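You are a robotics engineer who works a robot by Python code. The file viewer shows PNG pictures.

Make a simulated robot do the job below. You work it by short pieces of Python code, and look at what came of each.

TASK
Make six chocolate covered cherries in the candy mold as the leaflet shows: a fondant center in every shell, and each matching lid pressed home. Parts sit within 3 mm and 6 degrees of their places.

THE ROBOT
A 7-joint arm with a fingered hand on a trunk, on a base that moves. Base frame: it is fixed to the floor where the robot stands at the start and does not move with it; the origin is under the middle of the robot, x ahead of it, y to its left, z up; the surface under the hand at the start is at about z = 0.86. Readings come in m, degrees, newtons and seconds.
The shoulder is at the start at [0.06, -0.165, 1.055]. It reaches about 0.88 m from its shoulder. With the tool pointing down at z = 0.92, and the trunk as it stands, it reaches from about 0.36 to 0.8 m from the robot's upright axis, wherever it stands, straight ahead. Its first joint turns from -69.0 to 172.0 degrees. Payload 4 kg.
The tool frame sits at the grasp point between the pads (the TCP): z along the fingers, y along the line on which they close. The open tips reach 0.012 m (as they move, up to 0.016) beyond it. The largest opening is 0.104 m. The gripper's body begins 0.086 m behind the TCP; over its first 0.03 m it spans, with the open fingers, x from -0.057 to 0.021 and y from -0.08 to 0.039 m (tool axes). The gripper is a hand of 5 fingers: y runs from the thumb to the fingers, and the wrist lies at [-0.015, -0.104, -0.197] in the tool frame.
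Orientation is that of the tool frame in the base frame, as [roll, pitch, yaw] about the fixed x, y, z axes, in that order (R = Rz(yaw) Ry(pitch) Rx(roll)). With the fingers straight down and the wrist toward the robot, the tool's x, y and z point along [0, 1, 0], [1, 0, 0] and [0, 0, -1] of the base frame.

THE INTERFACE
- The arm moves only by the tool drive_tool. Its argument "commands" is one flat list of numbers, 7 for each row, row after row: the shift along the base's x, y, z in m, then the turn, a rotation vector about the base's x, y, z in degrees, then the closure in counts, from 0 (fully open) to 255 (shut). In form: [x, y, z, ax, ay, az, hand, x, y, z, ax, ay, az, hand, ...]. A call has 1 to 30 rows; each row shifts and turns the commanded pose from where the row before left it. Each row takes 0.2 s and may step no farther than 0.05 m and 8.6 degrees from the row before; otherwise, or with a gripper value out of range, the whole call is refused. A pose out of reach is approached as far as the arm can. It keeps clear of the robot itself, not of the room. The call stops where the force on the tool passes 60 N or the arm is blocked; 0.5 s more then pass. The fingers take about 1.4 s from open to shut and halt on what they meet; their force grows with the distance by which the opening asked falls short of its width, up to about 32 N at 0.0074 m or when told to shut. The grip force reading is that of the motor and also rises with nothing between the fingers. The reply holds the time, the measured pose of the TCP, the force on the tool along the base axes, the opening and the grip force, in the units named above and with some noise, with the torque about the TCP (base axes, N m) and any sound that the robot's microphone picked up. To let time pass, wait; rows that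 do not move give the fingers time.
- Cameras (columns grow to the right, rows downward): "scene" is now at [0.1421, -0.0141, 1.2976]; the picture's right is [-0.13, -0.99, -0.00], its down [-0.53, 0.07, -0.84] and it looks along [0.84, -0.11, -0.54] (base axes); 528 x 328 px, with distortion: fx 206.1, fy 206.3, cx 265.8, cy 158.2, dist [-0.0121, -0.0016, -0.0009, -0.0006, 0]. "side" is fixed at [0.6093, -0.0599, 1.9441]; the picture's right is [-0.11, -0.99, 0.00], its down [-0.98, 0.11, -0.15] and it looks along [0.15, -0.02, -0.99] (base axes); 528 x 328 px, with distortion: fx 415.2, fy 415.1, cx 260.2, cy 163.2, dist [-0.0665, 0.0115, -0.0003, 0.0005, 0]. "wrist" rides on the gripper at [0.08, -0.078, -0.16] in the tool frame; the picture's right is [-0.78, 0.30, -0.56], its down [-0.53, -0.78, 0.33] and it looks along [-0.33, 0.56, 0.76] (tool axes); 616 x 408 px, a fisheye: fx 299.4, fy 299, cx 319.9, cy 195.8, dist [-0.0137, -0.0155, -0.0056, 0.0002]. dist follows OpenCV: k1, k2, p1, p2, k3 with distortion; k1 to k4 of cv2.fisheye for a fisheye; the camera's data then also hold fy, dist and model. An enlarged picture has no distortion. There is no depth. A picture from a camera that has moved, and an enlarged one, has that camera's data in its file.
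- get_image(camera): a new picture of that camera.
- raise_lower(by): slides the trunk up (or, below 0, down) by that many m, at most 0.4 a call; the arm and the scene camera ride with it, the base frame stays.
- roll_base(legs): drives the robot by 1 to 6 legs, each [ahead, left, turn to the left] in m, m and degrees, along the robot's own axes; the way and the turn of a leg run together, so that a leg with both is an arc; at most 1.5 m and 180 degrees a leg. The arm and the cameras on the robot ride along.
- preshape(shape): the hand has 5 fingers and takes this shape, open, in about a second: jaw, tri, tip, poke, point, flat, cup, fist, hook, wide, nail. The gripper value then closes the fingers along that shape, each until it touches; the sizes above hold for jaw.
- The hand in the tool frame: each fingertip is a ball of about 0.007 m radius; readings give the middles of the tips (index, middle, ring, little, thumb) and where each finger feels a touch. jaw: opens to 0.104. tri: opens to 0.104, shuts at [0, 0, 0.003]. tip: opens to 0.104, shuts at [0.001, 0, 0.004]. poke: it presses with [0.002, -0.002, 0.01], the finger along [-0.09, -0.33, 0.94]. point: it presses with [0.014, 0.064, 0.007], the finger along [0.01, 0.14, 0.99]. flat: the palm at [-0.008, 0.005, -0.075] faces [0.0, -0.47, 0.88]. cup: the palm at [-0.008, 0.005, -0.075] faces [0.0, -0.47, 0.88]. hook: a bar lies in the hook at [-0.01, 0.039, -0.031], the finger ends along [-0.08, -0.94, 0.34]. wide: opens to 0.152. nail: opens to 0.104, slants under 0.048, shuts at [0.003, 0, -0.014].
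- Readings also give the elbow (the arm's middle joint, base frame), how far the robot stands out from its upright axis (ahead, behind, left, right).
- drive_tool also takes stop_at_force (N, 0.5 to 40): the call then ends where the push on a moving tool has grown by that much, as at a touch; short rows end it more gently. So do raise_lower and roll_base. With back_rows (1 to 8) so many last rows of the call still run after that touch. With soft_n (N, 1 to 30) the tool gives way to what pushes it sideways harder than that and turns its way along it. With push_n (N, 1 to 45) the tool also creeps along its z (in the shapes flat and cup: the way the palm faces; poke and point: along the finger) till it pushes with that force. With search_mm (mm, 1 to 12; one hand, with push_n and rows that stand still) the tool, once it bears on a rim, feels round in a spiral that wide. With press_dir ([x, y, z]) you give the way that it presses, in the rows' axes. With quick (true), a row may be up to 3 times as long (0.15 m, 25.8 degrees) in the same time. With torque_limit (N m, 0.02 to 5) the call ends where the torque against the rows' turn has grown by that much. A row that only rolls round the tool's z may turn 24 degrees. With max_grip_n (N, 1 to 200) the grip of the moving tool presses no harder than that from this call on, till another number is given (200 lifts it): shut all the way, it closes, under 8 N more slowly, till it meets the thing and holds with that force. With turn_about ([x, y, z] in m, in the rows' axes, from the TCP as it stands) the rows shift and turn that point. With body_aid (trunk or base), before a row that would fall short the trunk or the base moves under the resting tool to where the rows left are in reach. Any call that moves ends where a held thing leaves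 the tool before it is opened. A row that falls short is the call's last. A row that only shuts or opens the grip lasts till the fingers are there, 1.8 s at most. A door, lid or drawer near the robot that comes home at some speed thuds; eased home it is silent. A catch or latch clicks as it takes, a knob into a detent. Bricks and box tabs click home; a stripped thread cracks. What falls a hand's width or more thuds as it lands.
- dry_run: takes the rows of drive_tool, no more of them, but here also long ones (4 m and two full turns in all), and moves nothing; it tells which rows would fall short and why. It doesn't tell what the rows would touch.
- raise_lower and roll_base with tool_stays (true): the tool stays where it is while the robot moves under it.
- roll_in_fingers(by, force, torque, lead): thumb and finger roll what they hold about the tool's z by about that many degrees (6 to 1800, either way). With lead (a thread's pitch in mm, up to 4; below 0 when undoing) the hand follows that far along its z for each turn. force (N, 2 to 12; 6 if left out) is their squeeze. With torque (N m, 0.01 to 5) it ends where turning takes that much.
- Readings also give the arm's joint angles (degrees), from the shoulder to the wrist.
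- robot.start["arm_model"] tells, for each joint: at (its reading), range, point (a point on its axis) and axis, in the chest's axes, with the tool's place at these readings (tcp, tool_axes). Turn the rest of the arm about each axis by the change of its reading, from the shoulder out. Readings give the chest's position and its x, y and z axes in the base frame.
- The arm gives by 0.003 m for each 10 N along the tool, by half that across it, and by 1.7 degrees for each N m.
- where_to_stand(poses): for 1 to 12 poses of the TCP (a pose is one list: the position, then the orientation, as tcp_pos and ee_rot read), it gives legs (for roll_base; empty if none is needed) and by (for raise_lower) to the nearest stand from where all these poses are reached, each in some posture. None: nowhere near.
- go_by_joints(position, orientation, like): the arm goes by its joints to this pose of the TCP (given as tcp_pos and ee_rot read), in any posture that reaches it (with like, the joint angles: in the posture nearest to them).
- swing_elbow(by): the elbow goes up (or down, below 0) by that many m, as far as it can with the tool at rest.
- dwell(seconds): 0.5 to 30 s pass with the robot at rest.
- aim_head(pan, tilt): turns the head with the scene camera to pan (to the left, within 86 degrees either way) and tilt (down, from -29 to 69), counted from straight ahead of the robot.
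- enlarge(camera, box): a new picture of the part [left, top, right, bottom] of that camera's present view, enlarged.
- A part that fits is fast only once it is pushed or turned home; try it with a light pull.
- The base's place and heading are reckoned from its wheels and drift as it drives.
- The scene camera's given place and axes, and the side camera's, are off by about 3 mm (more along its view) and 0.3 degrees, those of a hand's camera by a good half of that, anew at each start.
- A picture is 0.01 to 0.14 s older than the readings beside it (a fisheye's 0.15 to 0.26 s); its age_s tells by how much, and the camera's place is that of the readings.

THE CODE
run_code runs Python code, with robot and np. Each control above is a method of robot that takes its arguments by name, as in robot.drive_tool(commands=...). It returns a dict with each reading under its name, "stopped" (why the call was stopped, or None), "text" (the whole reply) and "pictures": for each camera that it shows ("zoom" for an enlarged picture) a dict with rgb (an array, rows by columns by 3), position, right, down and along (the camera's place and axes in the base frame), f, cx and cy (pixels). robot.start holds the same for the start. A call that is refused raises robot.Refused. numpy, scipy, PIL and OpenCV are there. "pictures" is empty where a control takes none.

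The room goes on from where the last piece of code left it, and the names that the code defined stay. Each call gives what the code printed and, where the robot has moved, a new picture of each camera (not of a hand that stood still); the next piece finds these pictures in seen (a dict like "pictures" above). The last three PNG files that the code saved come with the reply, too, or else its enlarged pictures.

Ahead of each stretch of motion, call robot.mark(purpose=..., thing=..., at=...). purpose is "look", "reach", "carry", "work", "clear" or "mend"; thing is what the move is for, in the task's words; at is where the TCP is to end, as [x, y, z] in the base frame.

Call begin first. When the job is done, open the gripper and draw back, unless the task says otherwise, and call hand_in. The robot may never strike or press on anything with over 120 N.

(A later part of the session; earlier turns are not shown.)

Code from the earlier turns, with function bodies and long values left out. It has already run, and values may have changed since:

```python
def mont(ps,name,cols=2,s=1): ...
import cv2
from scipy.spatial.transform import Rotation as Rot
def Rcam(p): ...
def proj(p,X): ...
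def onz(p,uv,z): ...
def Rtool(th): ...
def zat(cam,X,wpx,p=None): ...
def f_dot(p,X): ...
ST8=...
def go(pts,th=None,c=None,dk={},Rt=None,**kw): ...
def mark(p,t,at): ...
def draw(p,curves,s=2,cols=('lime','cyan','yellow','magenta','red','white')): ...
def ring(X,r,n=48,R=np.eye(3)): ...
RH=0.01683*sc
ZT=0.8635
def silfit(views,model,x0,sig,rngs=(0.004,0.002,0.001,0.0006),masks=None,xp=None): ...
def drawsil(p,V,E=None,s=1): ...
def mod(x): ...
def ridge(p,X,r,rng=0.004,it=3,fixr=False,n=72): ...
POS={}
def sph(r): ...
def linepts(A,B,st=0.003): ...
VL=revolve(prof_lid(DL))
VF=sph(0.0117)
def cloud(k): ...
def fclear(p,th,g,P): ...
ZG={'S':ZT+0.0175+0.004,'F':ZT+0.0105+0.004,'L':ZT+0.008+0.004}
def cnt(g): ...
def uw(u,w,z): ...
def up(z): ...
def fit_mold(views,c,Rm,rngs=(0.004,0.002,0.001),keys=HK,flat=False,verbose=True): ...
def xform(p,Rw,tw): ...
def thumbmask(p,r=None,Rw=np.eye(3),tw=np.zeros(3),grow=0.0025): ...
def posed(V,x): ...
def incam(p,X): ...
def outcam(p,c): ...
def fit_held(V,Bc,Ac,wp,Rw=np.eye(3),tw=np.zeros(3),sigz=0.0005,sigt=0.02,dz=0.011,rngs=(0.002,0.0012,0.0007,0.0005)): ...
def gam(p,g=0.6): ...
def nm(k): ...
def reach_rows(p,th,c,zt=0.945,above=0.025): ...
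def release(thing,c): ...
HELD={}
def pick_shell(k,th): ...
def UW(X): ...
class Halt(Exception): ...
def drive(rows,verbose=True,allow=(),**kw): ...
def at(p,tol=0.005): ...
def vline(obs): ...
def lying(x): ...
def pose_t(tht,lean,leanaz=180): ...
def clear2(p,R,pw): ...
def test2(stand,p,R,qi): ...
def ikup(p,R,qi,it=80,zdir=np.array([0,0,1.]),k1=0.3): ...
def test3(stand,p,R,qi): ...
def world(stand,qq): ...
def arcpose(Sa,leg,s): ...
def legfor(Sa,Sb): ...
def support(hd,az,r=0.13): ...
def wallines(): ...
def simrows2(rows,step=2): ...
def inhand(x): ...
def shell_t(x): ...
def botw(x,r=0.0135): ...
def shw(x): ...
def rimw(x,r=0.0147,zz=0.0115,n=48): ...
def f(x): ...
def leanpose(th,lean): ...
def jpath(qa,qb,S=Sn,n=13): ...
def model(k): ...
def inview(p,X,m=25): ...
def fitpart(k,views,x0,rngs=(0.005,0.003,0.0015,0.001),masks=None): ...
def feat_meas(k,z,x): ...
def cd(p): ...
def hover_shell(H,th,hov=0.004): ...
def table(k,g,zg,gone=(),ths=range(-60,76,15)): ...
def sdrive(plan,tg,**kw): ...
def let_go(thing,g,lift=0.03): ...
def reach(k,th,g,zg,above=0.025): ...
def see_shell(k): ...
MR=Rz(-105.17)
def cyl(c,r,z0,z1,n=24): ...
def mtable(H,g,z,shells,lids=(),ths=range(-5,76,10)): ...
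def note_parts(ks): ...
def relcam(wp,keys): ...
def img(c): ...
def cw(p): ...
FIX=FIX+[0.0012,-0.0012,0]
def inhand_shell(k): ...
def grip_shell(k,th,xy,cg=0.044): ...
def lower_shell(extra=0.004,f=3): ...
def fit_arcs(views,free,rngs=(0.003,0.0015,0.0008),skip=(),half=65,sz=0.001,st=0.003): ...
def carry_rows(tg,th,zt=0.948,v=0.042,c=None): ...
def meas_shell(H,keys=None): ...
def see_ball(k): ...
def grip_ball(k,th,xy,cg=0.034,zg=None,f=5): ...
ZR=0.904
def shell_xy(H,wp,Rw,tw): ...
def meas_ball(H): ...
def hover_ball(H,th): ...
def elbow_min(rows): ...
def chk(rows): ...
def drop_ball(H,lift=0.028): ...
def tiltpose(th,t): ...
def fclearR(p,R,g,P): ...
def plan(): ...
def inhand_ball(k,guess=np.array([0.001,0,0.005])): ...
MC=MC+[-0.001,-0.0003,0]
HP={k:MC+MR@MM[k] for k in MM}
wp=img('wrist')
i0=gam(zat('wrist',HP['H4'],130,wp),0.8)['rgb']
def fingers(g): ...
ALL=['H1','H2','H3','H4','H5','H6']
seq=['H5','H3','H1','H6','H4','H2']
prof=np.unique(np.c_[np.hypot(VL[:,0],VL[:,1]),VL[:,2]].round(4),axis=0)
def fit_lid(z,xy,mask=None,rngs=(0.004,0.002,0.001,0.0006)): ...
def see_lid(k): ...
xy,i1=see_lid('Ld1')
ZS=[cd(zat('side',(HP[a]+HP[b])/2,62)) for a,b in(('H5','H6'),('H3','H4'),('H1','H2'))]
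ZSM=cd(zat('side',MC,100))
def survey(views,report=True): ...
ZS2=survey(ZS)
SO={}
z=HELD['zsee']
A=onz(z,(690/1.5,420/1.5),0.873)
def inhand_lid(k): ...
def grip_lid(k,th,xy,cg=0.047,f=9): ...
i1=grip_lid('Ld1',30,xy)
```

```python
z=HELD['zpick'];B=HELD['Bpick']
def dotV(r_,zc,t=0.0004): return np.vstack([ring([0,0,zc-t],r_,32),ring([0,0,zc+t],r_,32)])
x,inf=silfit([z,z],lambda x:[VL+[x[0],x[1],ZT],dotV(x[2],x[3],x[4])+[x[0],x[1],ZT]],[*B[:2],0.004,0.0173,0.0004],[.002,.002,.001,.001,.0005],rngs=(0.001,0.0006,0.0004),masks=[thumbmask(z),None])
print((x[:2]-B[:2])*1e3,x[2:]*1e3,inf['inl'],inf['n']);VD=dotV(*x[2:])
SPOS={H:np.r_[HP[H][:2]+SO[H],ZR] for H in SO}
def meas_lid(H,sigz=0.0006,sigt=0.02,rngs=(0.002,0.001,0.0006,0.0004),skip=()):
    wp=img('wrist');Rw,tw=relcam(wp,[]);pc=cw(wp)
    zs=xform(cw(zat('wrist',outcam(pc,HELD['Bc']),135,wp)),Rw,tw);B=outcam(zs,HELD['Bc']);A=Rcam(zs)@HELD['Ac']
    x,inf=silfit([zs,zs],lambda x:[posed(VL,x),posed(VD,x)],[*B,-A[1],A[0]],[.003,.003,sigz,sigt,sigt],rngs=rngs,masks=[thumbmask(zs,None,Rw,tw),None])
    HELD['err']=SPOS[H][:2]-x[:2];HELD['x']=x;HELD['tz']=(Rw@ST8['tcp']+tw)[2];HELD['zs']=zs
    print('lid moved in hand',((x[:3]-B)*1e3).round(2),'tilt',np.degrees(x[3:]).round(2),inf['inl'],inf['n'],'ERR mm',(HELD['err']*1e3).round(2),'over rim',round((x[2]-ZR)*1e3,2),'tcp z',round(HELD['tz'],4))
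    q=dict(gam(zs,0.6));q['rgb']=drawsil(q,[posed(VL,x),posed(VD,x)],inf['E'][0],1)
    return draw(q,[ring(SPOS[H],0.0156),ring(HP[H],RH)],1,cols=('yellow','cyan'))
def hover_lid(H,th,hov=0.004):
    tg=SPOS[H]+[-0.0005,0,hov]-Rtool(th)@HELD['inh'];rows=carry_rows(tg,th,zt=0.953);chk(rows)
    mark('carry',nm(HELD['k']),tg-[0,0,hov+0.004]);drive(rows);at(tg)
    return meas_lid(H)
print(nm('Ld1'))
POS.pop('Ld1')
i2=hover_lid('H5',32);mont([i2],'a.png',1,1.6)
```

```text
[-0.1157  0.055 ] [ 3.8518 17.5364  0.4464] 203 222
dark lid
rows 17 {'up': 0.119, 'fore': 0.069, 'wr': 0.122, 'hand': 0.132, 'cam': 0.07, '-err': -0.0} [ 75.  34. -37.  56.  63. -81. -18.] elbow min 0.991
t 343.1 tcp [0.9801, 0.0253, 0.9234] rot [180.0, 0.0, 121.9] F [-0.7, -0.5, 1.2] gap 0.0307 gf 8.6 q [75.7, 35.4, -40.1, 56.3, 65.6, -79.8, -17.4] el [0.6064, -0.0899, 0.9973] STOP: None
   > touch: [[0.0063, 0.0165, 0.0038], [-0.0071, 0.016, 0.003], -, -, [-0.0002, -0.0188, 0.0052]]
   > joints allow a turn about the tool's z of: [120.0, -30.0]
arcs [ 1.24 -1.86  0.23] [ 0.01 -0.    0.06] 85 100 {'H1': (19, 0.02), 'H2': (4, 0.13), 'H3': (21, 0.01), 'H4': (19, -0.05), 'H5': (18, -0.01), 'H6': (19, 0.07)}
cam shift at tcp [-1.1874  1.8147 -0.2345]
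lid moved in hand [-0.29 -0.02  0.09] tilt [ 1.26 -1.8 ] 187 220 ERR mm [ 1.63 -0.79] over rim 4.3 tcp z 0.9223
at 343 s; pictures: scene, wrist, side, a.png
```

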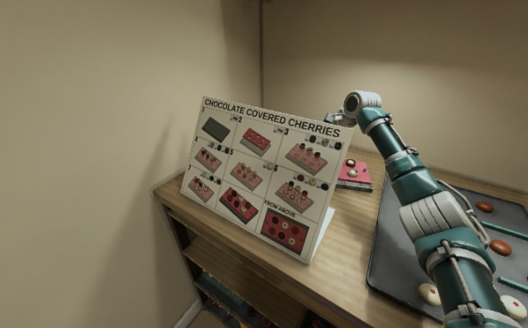

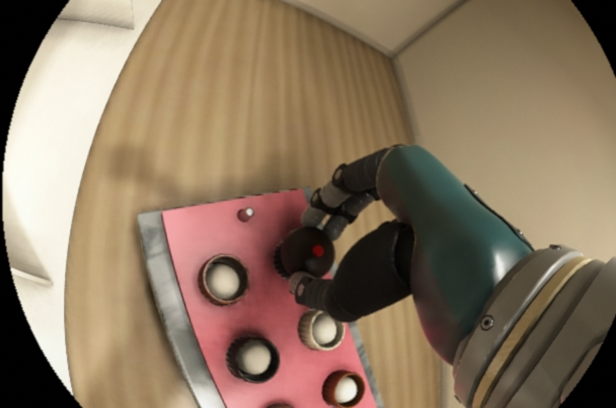

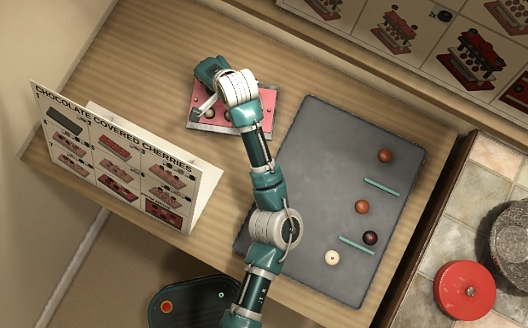

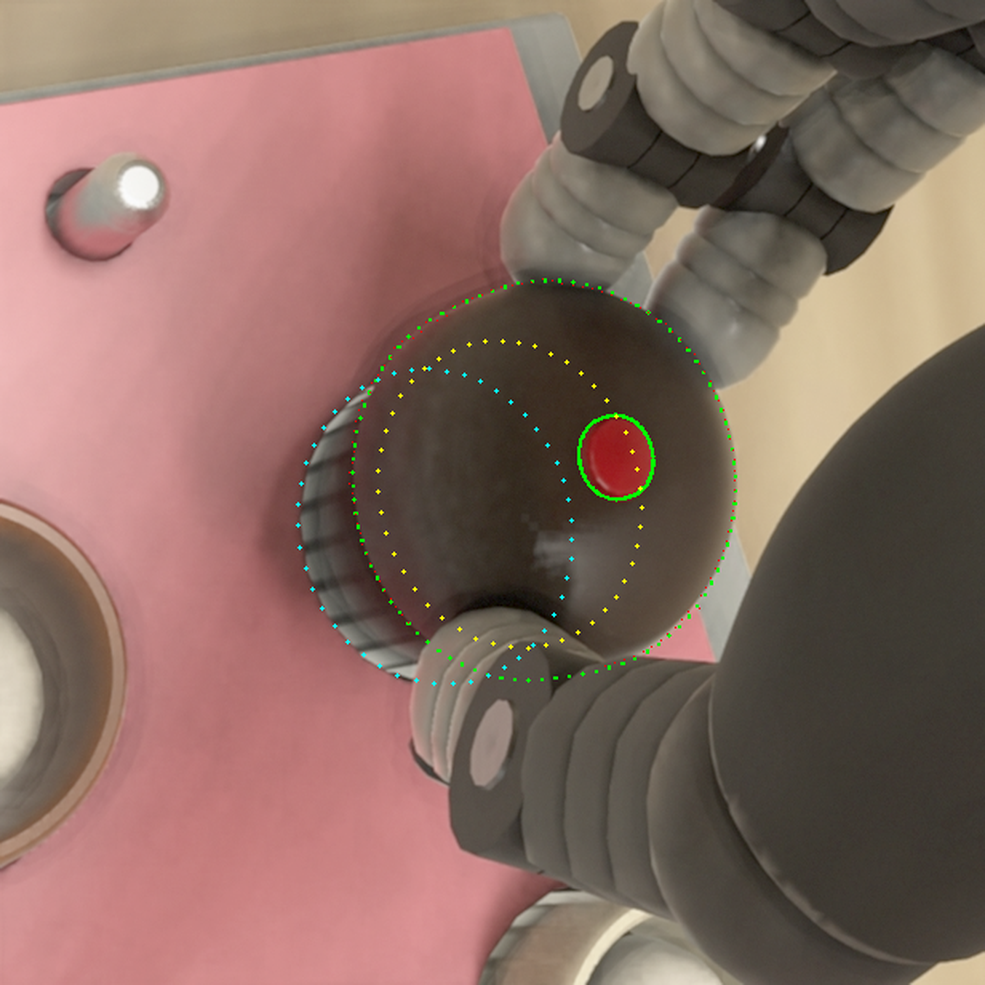

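```python
zp=HELD['zpick'];wp=img('wrist');pc=cw(wp)
zn=cw(zat('wrist',outcam(pc,incam(zp,HELD['Bpick']+[0,0,0.0143])),140,wp))
Hm=lambda a_,b_:(np.array([[b_['f'],0,b_['cx']],[0,b_.get('fy',b_['f']),b_['cy']],[0,0,1.]]))
def warp_same(src,dst,Rs,Rd):
    # both cameras ride on the hand: Rs, Rd are the zooms' axes in the wrist camera's frame
    K=lambda p:np.array([[p['f'],0,p['cx']],[0,p.get('fy',p['f']),p['cy']],[0,0,1.]])
    return cv2.warpPerspective(src['rgb'],K(dst)@Rd.T@Rs@np.linalg.inv(K(src)),dst['rgb'].shape[1::-1],flags=cv2.INTER_CUBIC)
print(zp['f'],zp['cx'],zp['cy'],zn['f'],zn['cx'],zn['cy'])
a_=gam(zp,0.6)['rgb'];b_=warp_same(gam(zn,0.6),zp,np.eye(3),np.eye(3))
ov=np.dstack([a_.mean(2),b_.mean(2),b_.mean(2)]).astype(np.uint8)
mont([a_[120:480,120:480],b_[120:480,120:480],ov[120:480,120:480]],'a.png',3,1.7)
for st in (0.005,0.02,0.06): meas_lid('H5',sigt=st);
```

```text
1238.2 326.7 64.5 1239.3 338.2 72.5
arcs [ 1.25 -1.86  0.22] [ 0.   -0.    0.06] 84 100 {'H1': (19, 0.01), 'H2': (4, 0.11), 'H3': (21, 0.02), 'H4': (19, -0.04), 'H5': (18, -0.01), 'H6': (19, 0.06)}
cam shift at tcp [-1.2071  1.8167 -0.2194]
lid moved in hand [-0.67 -0.37  0.19] tilt [ 0.1  -0.66] 158 219 ERR mm [ 2.02 -0.45] over rim 4.42 tcp z 0.9223
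arcs [ 1.24 -1.84  0.24] [ 0.   -0.01  0.06] 86 100 {'H1': (19, 0.01), 'H2': (4, 0.11), 'H3': (21, 0.01), 'H4': (19, -0.05), 'H5': (18, -0.02), 'H6': (19, 0.07)}
cam shift at tcp [-1.1893  1.7977 -0.2459]
lid moved in hand [-0.36 -0.07  0.15] tilt [ 1.11 -1.76] 186 220 ERR mm [ 1.69 -0.73] over rim 4.35 tcp z 0.9223
arcs [ 1.25 -1.85  0.23] [ 0.01 -0.    0.06] 84 100 {'H1': (19, 0.02), 'H2': (4, 0.11), 'H3': (21, 0.01), 'H4': (19, -0.05), 'H5': (18, -0.01), 'H6': (19, 0.08)}
cam shift at tcp [-1.1975  1.8117 -0.2345]
lid moved in hand [-0.15  0.12  0.01] tilt [ 1.88 -2.11] 193 220 ERR mm [ 1.5  -0.92] over rim 4.22 tcp z 0.9223
at 343 s; pictures: a.png
```

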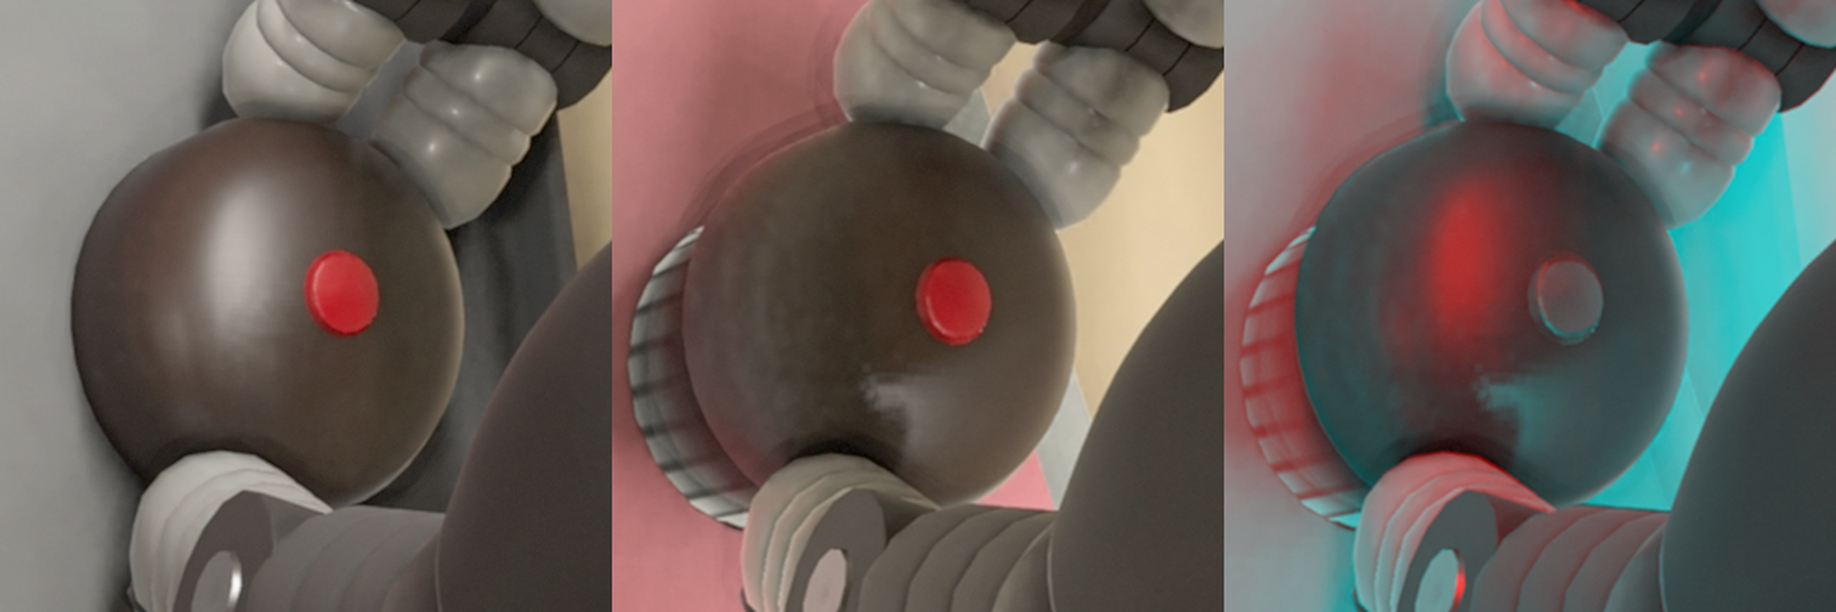

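```python
def align_lid(H,gap=0.0015,gain=1.0):
    x=HELD['x'];rv=-np.r_[x[3:],0]*gain;Rd=Rot.from_rotvec(rv).as_matrix();arm=-ST8['R']@HELD['inh']
    d=np.r_[HELD['err'],ZR+gap-x[2]]+Rd@arm-arm;rv=np.degrees(rv)
    zs=HELD['zs'];HELD['Bc']=incam(zs,x[:3]);HELD['Ac']=Rcam(zs).T@Rot.from_rotvec([x[3],x[4],0]).as_matrix()[:,2]
    drive([[*(d*0.6),*(rv*0.6),255],[*(d*0.4),*(rv*0.4),255]])
    return meas_lid(H,sigz=0.0003,sigt=0.01)
meas_lid('H5',sigt=0.04)
i2=align_lid('H5');mont([i2],'a.png',1,1.6)
```

```text
arcs [ 1.25 -1.86  0.22] [ 0.01 -0.    0.06] 86 100 {'H1': (19, 0.01), 'H2': (4, 0.04), 'H3': (21, 0.01), 'H4': (19, -0.04), 'H5': (18, -0.02), 'H6': (19, 0.07)}
cam shift at tcp [-1.1906  1.8148 -0.2289]
lid moved in hand [-0.2   0.08  0.06] tilt [ 1.72 -2.1 ] 191 220 ERR mm [ 1.54 -0.89] over rim 4.28 tcp z 0.9223
t 343.9 tcp [0.9828, 0.0256, 0.9195] rot [-177.6, 0.4, 121.9] F [-0.9, 0.0, -0.1] gap 0.0307 gf 9.3 q [77.5, 33.7, -41.4, 52.8, 64.6, -81.4, -18.5] el [0.6114, -0.0848, 1.0039] STOP: None
   > touch: [[0.0062, 0.0167, 0.0039], [-0.0068, 0.0162, 0.0032], -, -, [0.0004, -0.0195, 0.0047]]
   > joints allow a turn about the tool's z of: [110.0, -30.0]
arcs [1.03 1.47 0.53] [-0.07 -0.01  0.23] 86 111 {'H1': (23, -0.04), 'H2': (8, 0.24), 'H3': (19, -0.02), 'H4': (23, -0.14), 'H5': (19, 0.07), 'H6': (19, 0.06)}
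cam shift at tcp [-0.8449 -1.69   -0.4881]
lid moved in hand [-0.    0.12 -0.04] tilt [ 0.26 -0.16] 187 221 ERR mm [-0.93  1.98] over rim 1.04 tcp z 0.9194
at 344 s; pictures: scene, wrist, side, a.png
```

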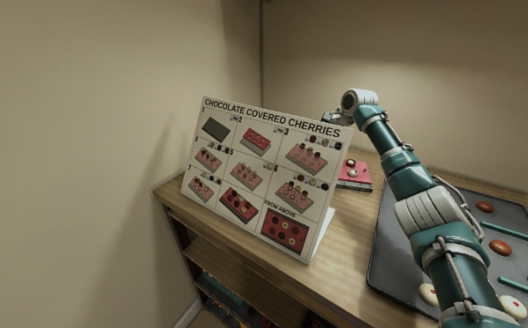

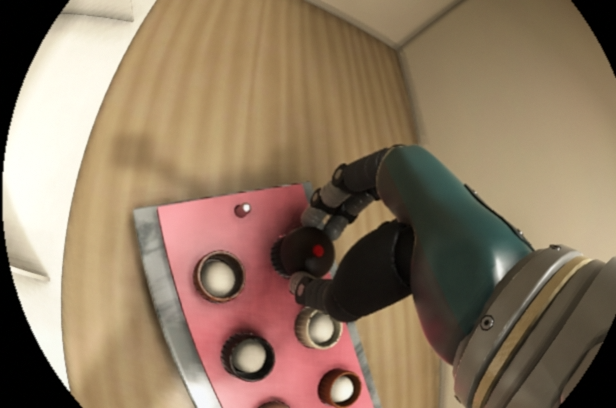

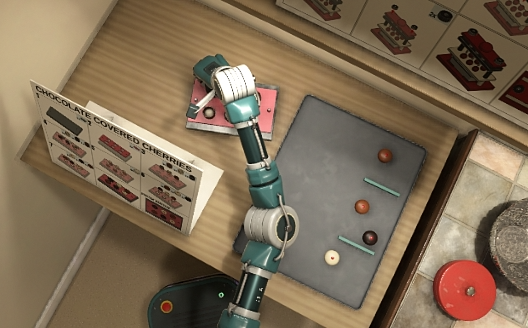

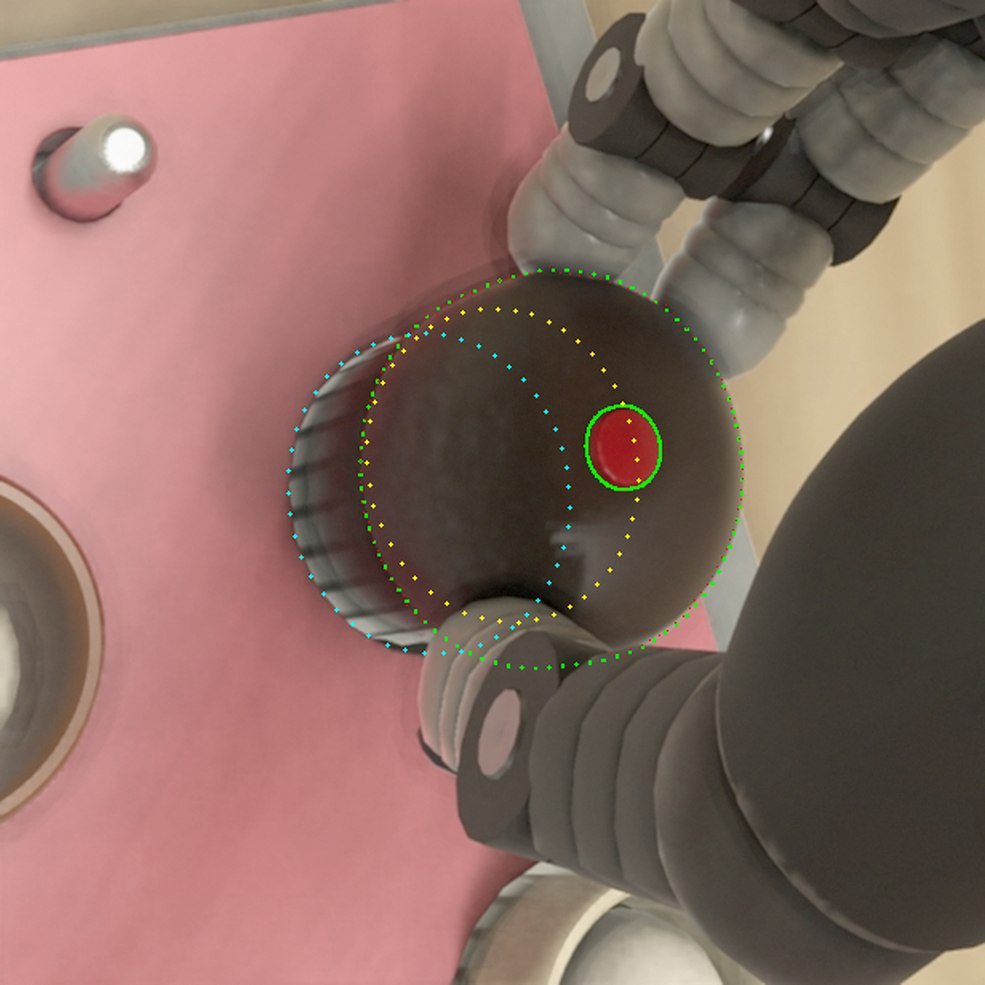

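```python
def nudge(H,gain=0.8,n=3,dz=0):
    e=HELD['err']*gain;x0=HELD['x'].copy()
    drive([[e[0]/n,e[1]/n,dz/n,0,0,0,255]]*n)
    im=meas_lid(H,sigz=0.0003,sigt=0.01);print('asked',np.r_[e,dz]*1e3,'got',(HELD['x']-x0)[:3]*1e3);return im
i2=nudge('H5');mont([i2],'a.png',1,1.3)
```

```text
t 344.8 tcp [0.9814, 0.0267, 0.9197] rot [-177.6, 0.4, 121.8] F [0.6, -0.2, 0.5] gap 0.0307 gf 9.2 q [77.2, 33.8, -41.4, 53.5, 64.6, -81.3, -18.0] el [0.6121, -0.0814, 1.0024] STOP: None
   > touch: [[0.0057, 0.0172, 0.0039], [-0.0072, 0.0169, 0.0029], -, -, [0.0008, -0.0192, 0.0051]]
   > joints allow a turn about the tool's z of: [110.0, -30.0]
arcs [-1.51  0.55 -0.18] [-0.02 -0.    0.1 ] 81 103 {'H1': (19, 0.01), 'H2': (5, 0.39), 'H3': (23, 0.01), 'H4': (19, -0.03), 'H5': (18, 0.03), 'H6': (19, 0.05)}
cam shift at tcp [ 1.5972 -0.6422  0.1961]
lid moved in hand [-0.01  0.06  0.01] tilt [ 0.3  -0.15] 183 220 ERR mm [-1.19 -0.13] over rim 1.39 tcp z 0.9198
asked [-0.7414  1.5828  0.    ] got [0.2615 2.1055 0.3475]
at 345 s; pictures: scene, wrist, side, a.png
```

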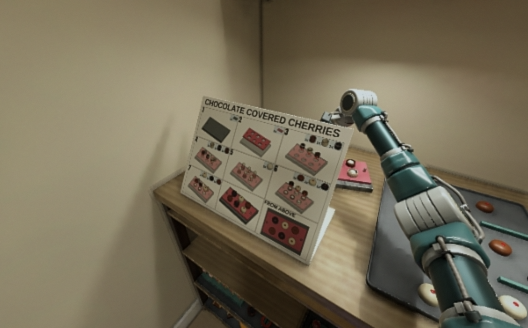

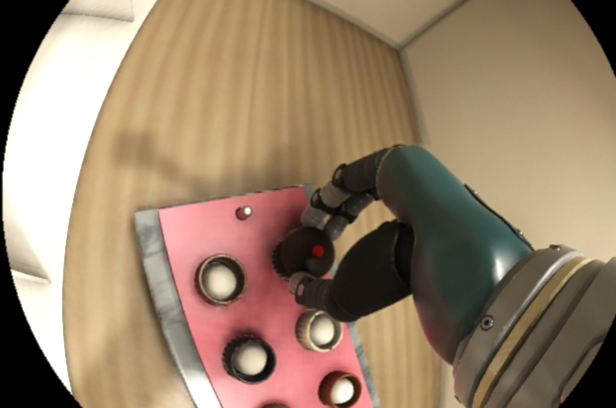

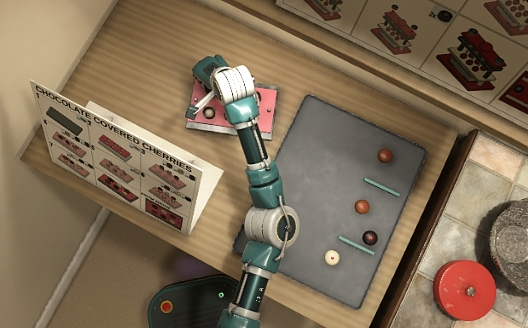

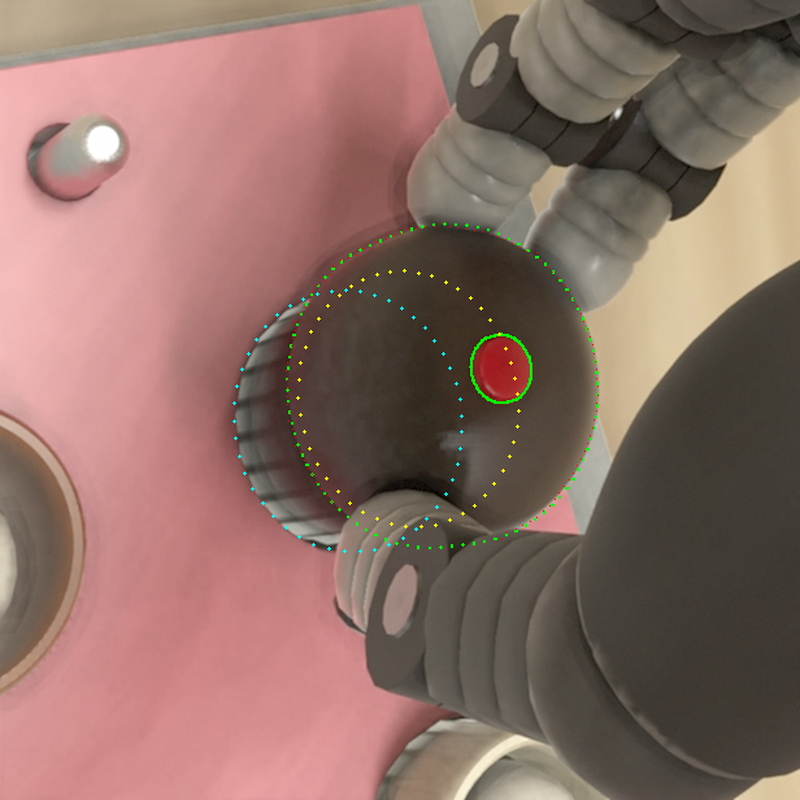

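```python
e=HELD['err'];mark('work','dark lid',ST8['tcp']+[e[0],e[1],-0.008])
r=drive([[e[0],e[1],-0.0003,0,0,0,255]]+[[0,0,-0.0015,0,0,0,255]]*7,stop_at_force=4)
print(r['ft_torque'])
i2=meas_lid('H5',sigz=0.0003,sigt=0.02);mont([i2],'a.png',1,1.5)
```

```text
t 347.0 tcp [0.981, 0.0258, 0.9132] rot [-177.6, 0.4, 121.9] F [-0.2, -1.2, 1.9] gap 0.0303 gf 8.8 q [76.5, 33.9, -41.3, 53.8, 64.5, -80.9, -18.0] el [0.6102, -0.0835, 0.999] STOP: stopped in row 8: the force on the tool changed by as much as was asked; the commanded pose now lies on the row's line, as far along as the tool got
   > touch: [[0.0061, 0.0172, 0.004], [-0.0068, 0.017, 0.0033], -, -, [0.0001, -0.0192, 0.0052]]
   > joints allow a turn about the tool's z of: [110.0, -30.0]
   > heard: snap
   > stopped in row 8: the force on the tool changed by as much as was asked; the commanded pose now lies on the row's line, as far along as the tool got
[-0.01, 0.04, -0.05]
arcs [ 0.06  0.79 -0.21] [-0.   -0.01  0.08] 84 102 {'H1': (21, 0.01), 'H2': (6, 0.25), 'H3': (19, 0.02), 'H4': (19, -0.05), 'H5': (18, 0.01), 'H6': (19, 0.05)}
cam shift at tcp [ 0.0081 -0.8492  0.1986]
lid moved in hand [ 0.21  0.33 -0.05] tilt [0.36 0.62] 190 222 ERR mm [ 0.13 -0.05] over rim -4.54 tcp z 0.9139
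at 347 s; pictures: scene, wrist, side, a.png
```

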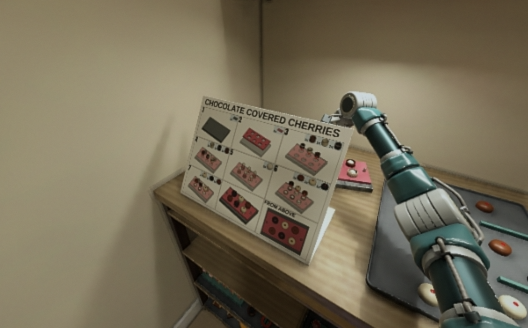

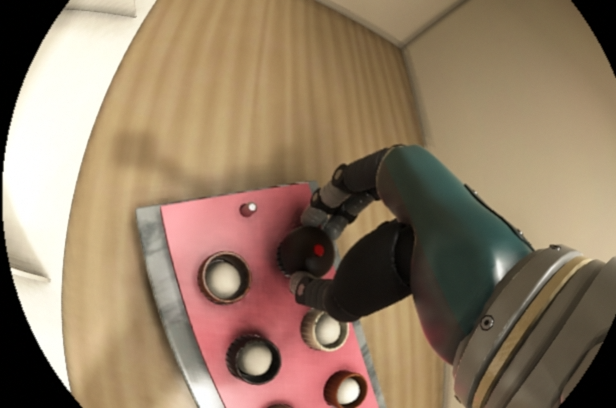

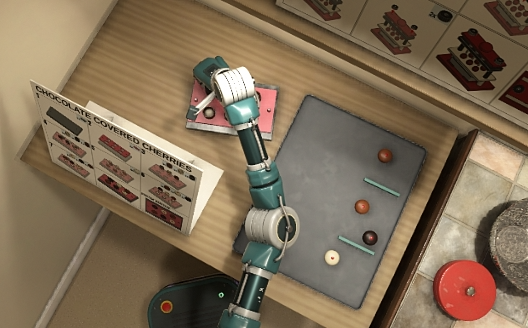

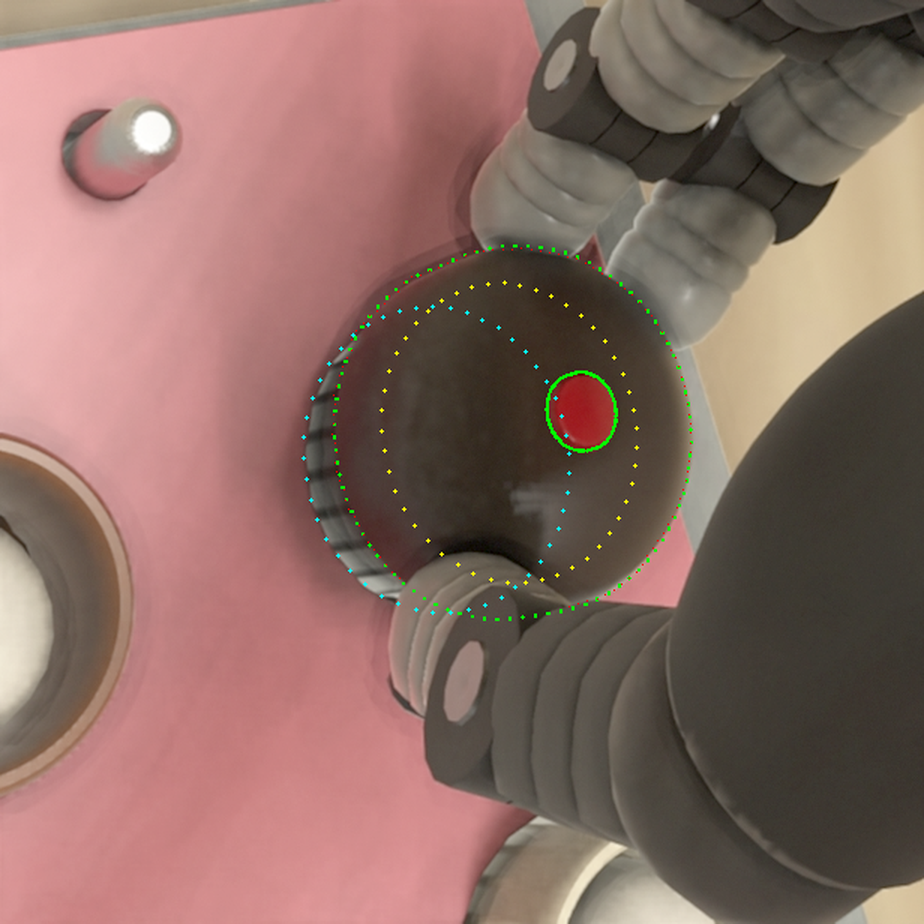

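```python
r=drive([[0,0,-0.001,0,0,0,255]]*6,stop_at_force=7)
print(r['ft_torque'])
i2=meas_lid('H5',sigz=0.0003,sigt=0.02);ZP=HELD['zs'];XP=HELD['x'].copy();mont([i2],'a.png',1,1.5)
```

```text
t 349.1 tcp [0.981, 0.0261, 0.9129] rot [-177.6, 0.4, 121.9] F [0.1, -0.9, 2.7] gap 0.0307 gf 9.3 q [76.4, 33.9, -41.2, 53.7, 64.4, -80.9, -18.1] el [0.6087, -0.0836, 0.9959] STOP: stopped in row 6: the force on the tool changed by as much as was asked; the commanded pose now lies on the row's line, as far along as the tool got
   > touch: [[0.0061, 0.0169, 0.0039], [-0.0081, 0.0168, 0.0027], -, -, [0.0, -0.019, 0.0053]]
   > joints allow a turn about the tool's z of: [110.0, -30.0]
   > stopped in row 6: the force on the tool changed by as much as was asked; the commanded pose now lies on the row's line, as far along as the tool got
[-0.03, 0.04, 0.01]
arcs [ 0.09  0.78 -0.14] [ 0.01 -0.02  0.09] 80 102 {'H1': (21, 0.01), 'H2': (6, 0.34), 'H3': (19, 0.02), 'H4': (19, -0.05), 'H5': (18, -0.02), 'H6': (19, 0.05)}
cam shift at tcp [-0.003  -0.852   0.1247]
lid moved in hand [ 0.45  0.07 -0.01] tilt [0.34 0.34] 202 221 ERR mm [-0.07 -0.03] over rim -4.85 tcp z 0.9135
at 350 s; pictures: scene, wrist, side, a.png
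```

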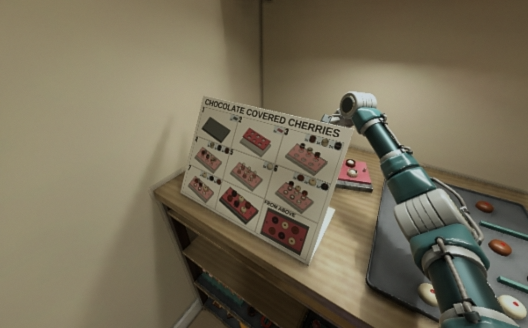

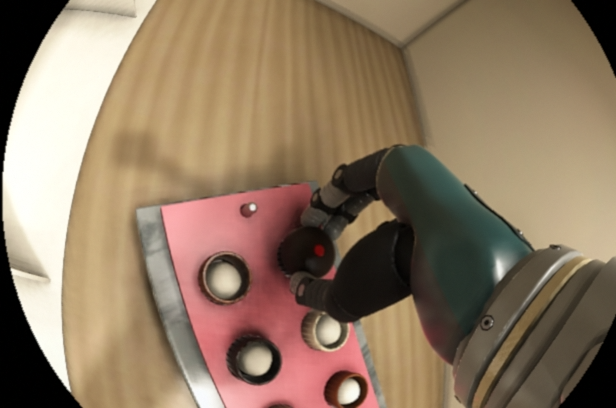

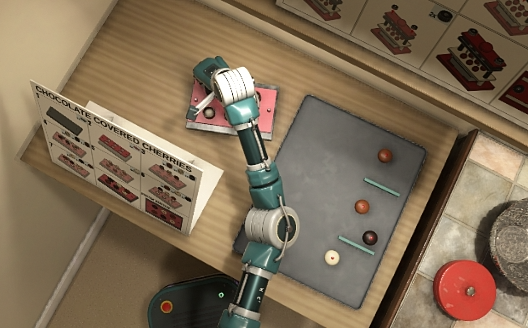

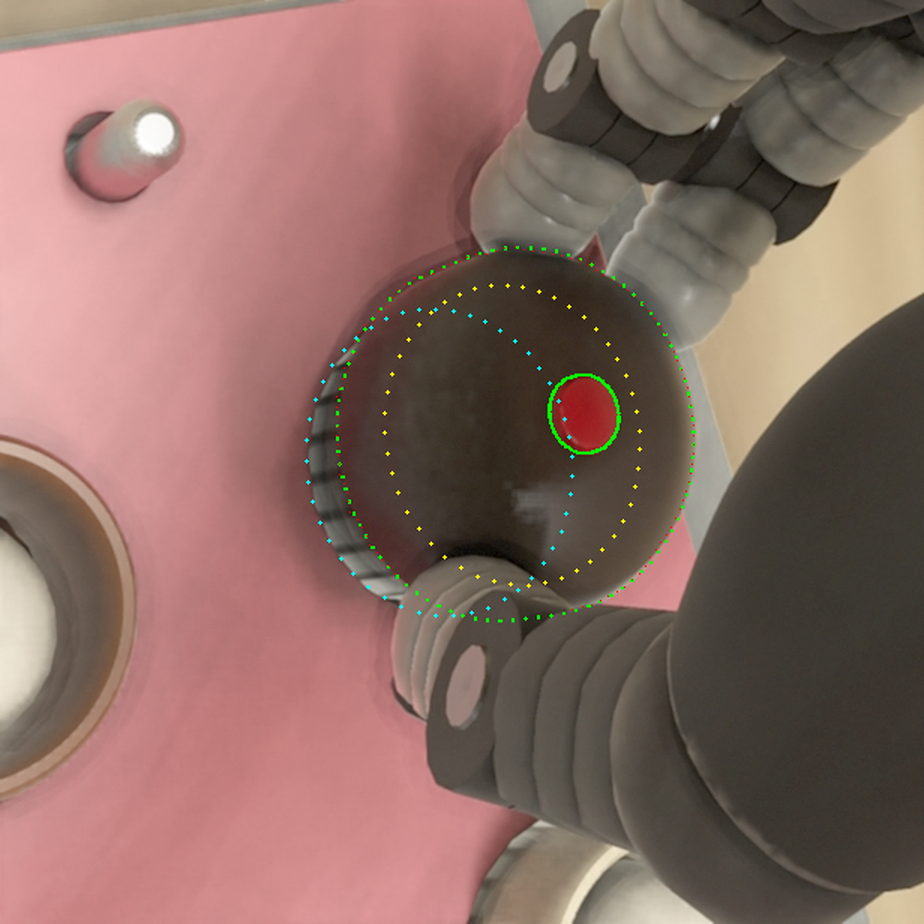

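```python
r=drive([[0,0,0.002,0,0,0,255],[0,0,0.0018,0,0,0,255]])
i2=meas_lid('H5',sigz=0.0003,sigt=0.02);print((HELD['x']-XP)[:3]*1e3)
def crop(zs,X,s=170): 
    u,v=proj(zs,X);u=int(min(max(u,s),616-s));v=int(min(max(v,s),616-s));return gam(zs,0.55)['rgb'][v-s:v+s,u-s:u+s]
mont([crop(ZP,XP[:3]-[0,0,0.005]),crop(HELD['zs'],HELD['x'][:3]-[0,0,0.005])],'a.png',2,2.6)
```

```text
t 350.2 tcp [0.9809, 0.0268, 0.9143] rot [-177.4, 0.3, 121.8] F [-0.9, -0.7, 0.2] gap 0.0309 gf 9.1 q [76.6, 33.9, -41.1, 53.9, 64.4, -81.2, -17.9] el [0.6119, -0.0833, 0.9998] STOP: None
   > touch: [[0.0069, 0.0173, 0.004], [-0.0068, 0.016, 0.0026], -, -, [0.0013, -0.0179, 0.0056]]
   > joints allow a turn about the tool's z of: [110.0, -30.0]
arcs [ 0.08  1.34 -0.18] [-0.01 -0.01  0.16] 81 100 {'H1': (22, -0.0), 'H2': (6, 0.21), 'H3': (17, -0.01), 'H4': (19, -0.05), 'H5': (17, 0.06), 'H6': (19, 0.06)}
cam shift at tcp [ 0.0596 -1.4685  0.1719]
lid moved in hand [ 0.04  0.5  -0.04] tilt [-0.5  -0.43] 191 220 ERR mm [ 0.47 -0.35] over rim -3.18 tcp z 0.9148
[-0.5411  0.3183  1.6722]
at 350 s; pictures: scene, wrist, side, a.png
```

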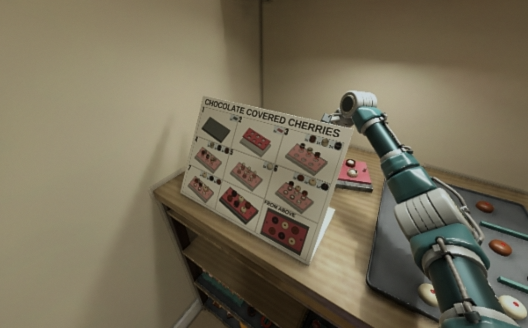

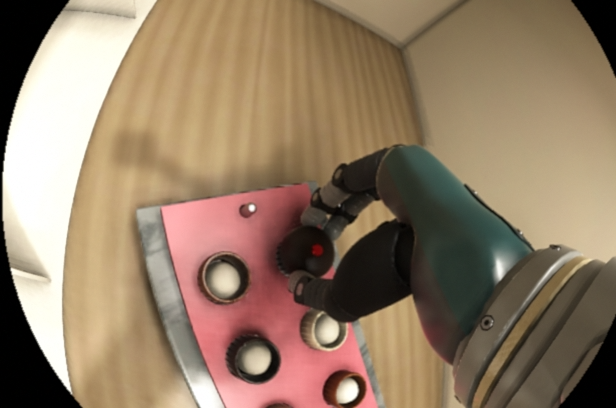

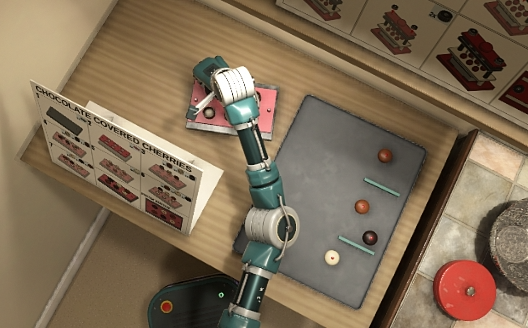

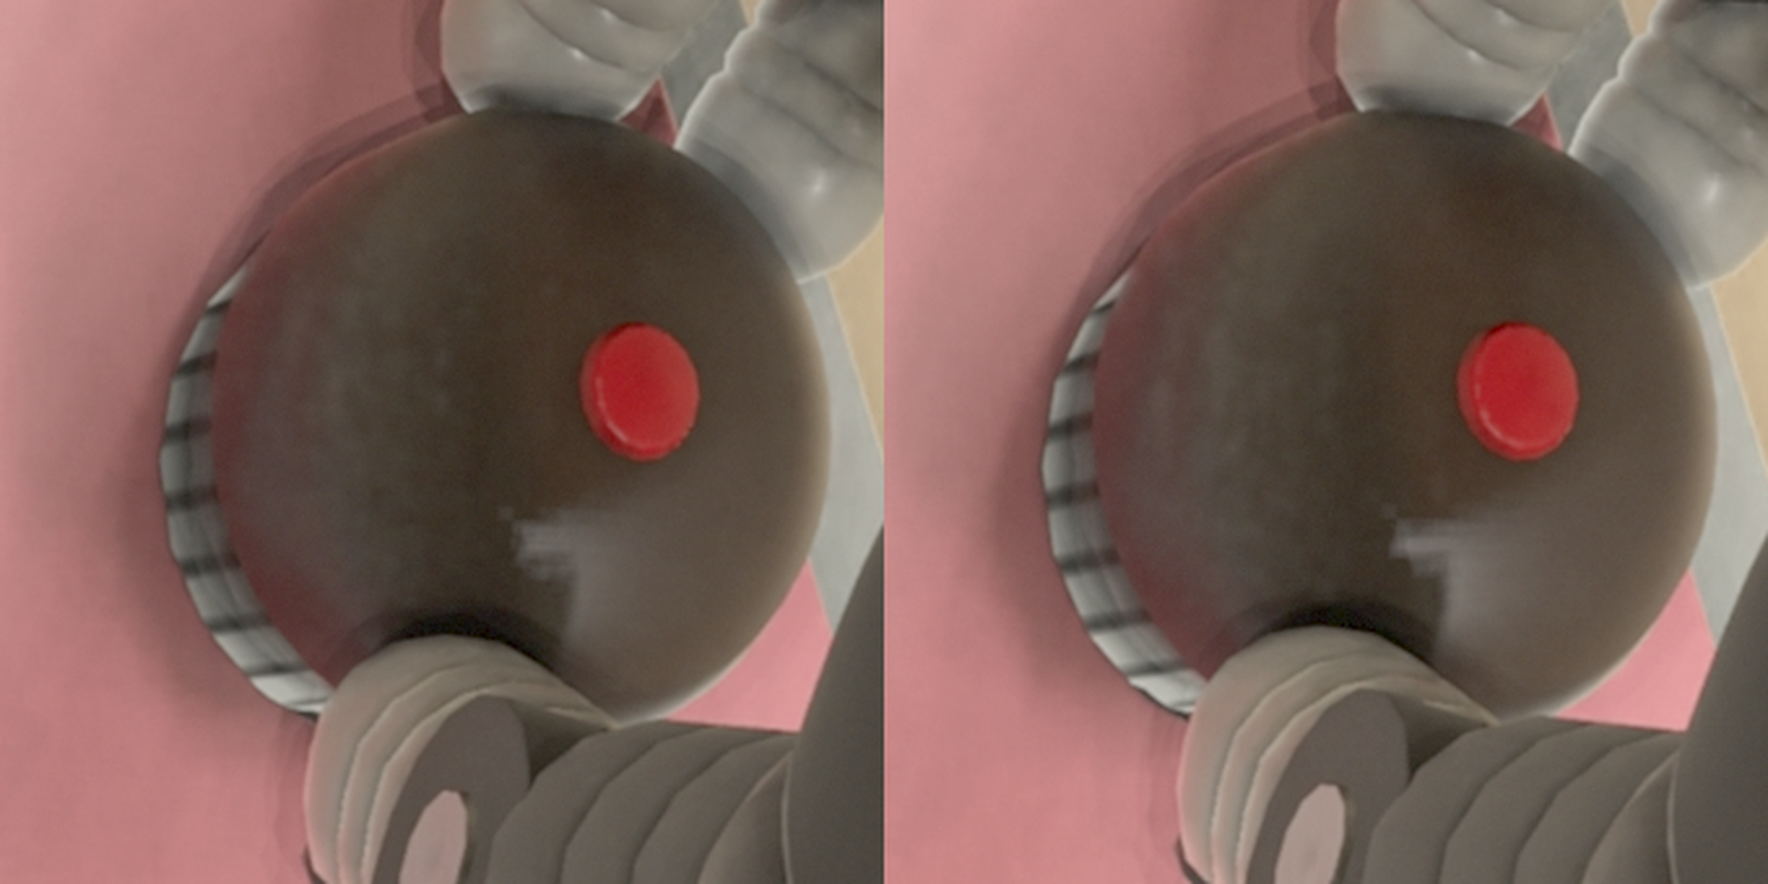

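```python
r=drive([[0,0,0.0016,0,0,0,255],[0,0,0.0016,0,0,0,255]])
i2=meas_lid('H5',sigz=0.0003,sigt=0.02);print((HELD['x']-XP)[:3]*1e3)
mont([crop(ZP,XP[:3]-[0,0,0.005]),crop(HELD['zs'],HELD['x'][:3]-[0,0,0.005])],'a.png',2,2.6)
```

```text
t 351.2 tcp [0.9813, 0.0258, 0.9185] rot [-177.5, 0.3, 121.8] F [0.3, 0.0, -0.9] gap 0.0314 gf 9.4 q [76.9, 33.9, -41.1, 53.8, 64.4, -81.4, -18.0] el [0.611, -0.0806, 1.0005] STOP: None
   > touch: [[0.0074, 0.0167, 0.004], [-0.0064, 0.0168, 0.0031], -, -, [0.001, -0.0186, 0.004]]
   > joints allow a turn about the tool's z of: [110.0, -30.0]
arcs [ 0.71  0.65 -0.04] [ 0.   -0.02  0.04] 84 107 {'H1': (22, 0.02), 'H2': (7, 0.44), 'H3': (19, 0.04), 'H4': (22, -0.05), 'H5': (18, -0.02), 'H6': (19, 0.04)}
cam shift at tcp [-0.672  -0.6824  0.0235]
lid moved in hand [ 0.12  0.38 -0.03] tilt [0.63 0.03] 187 222 ERR mm [0.41 0.52] over rim 0.03 tcp z 0.9182
[-0.4781 -0.557   4.8844]
at 353 s; pictures: scene, wrist, side, a.png
```

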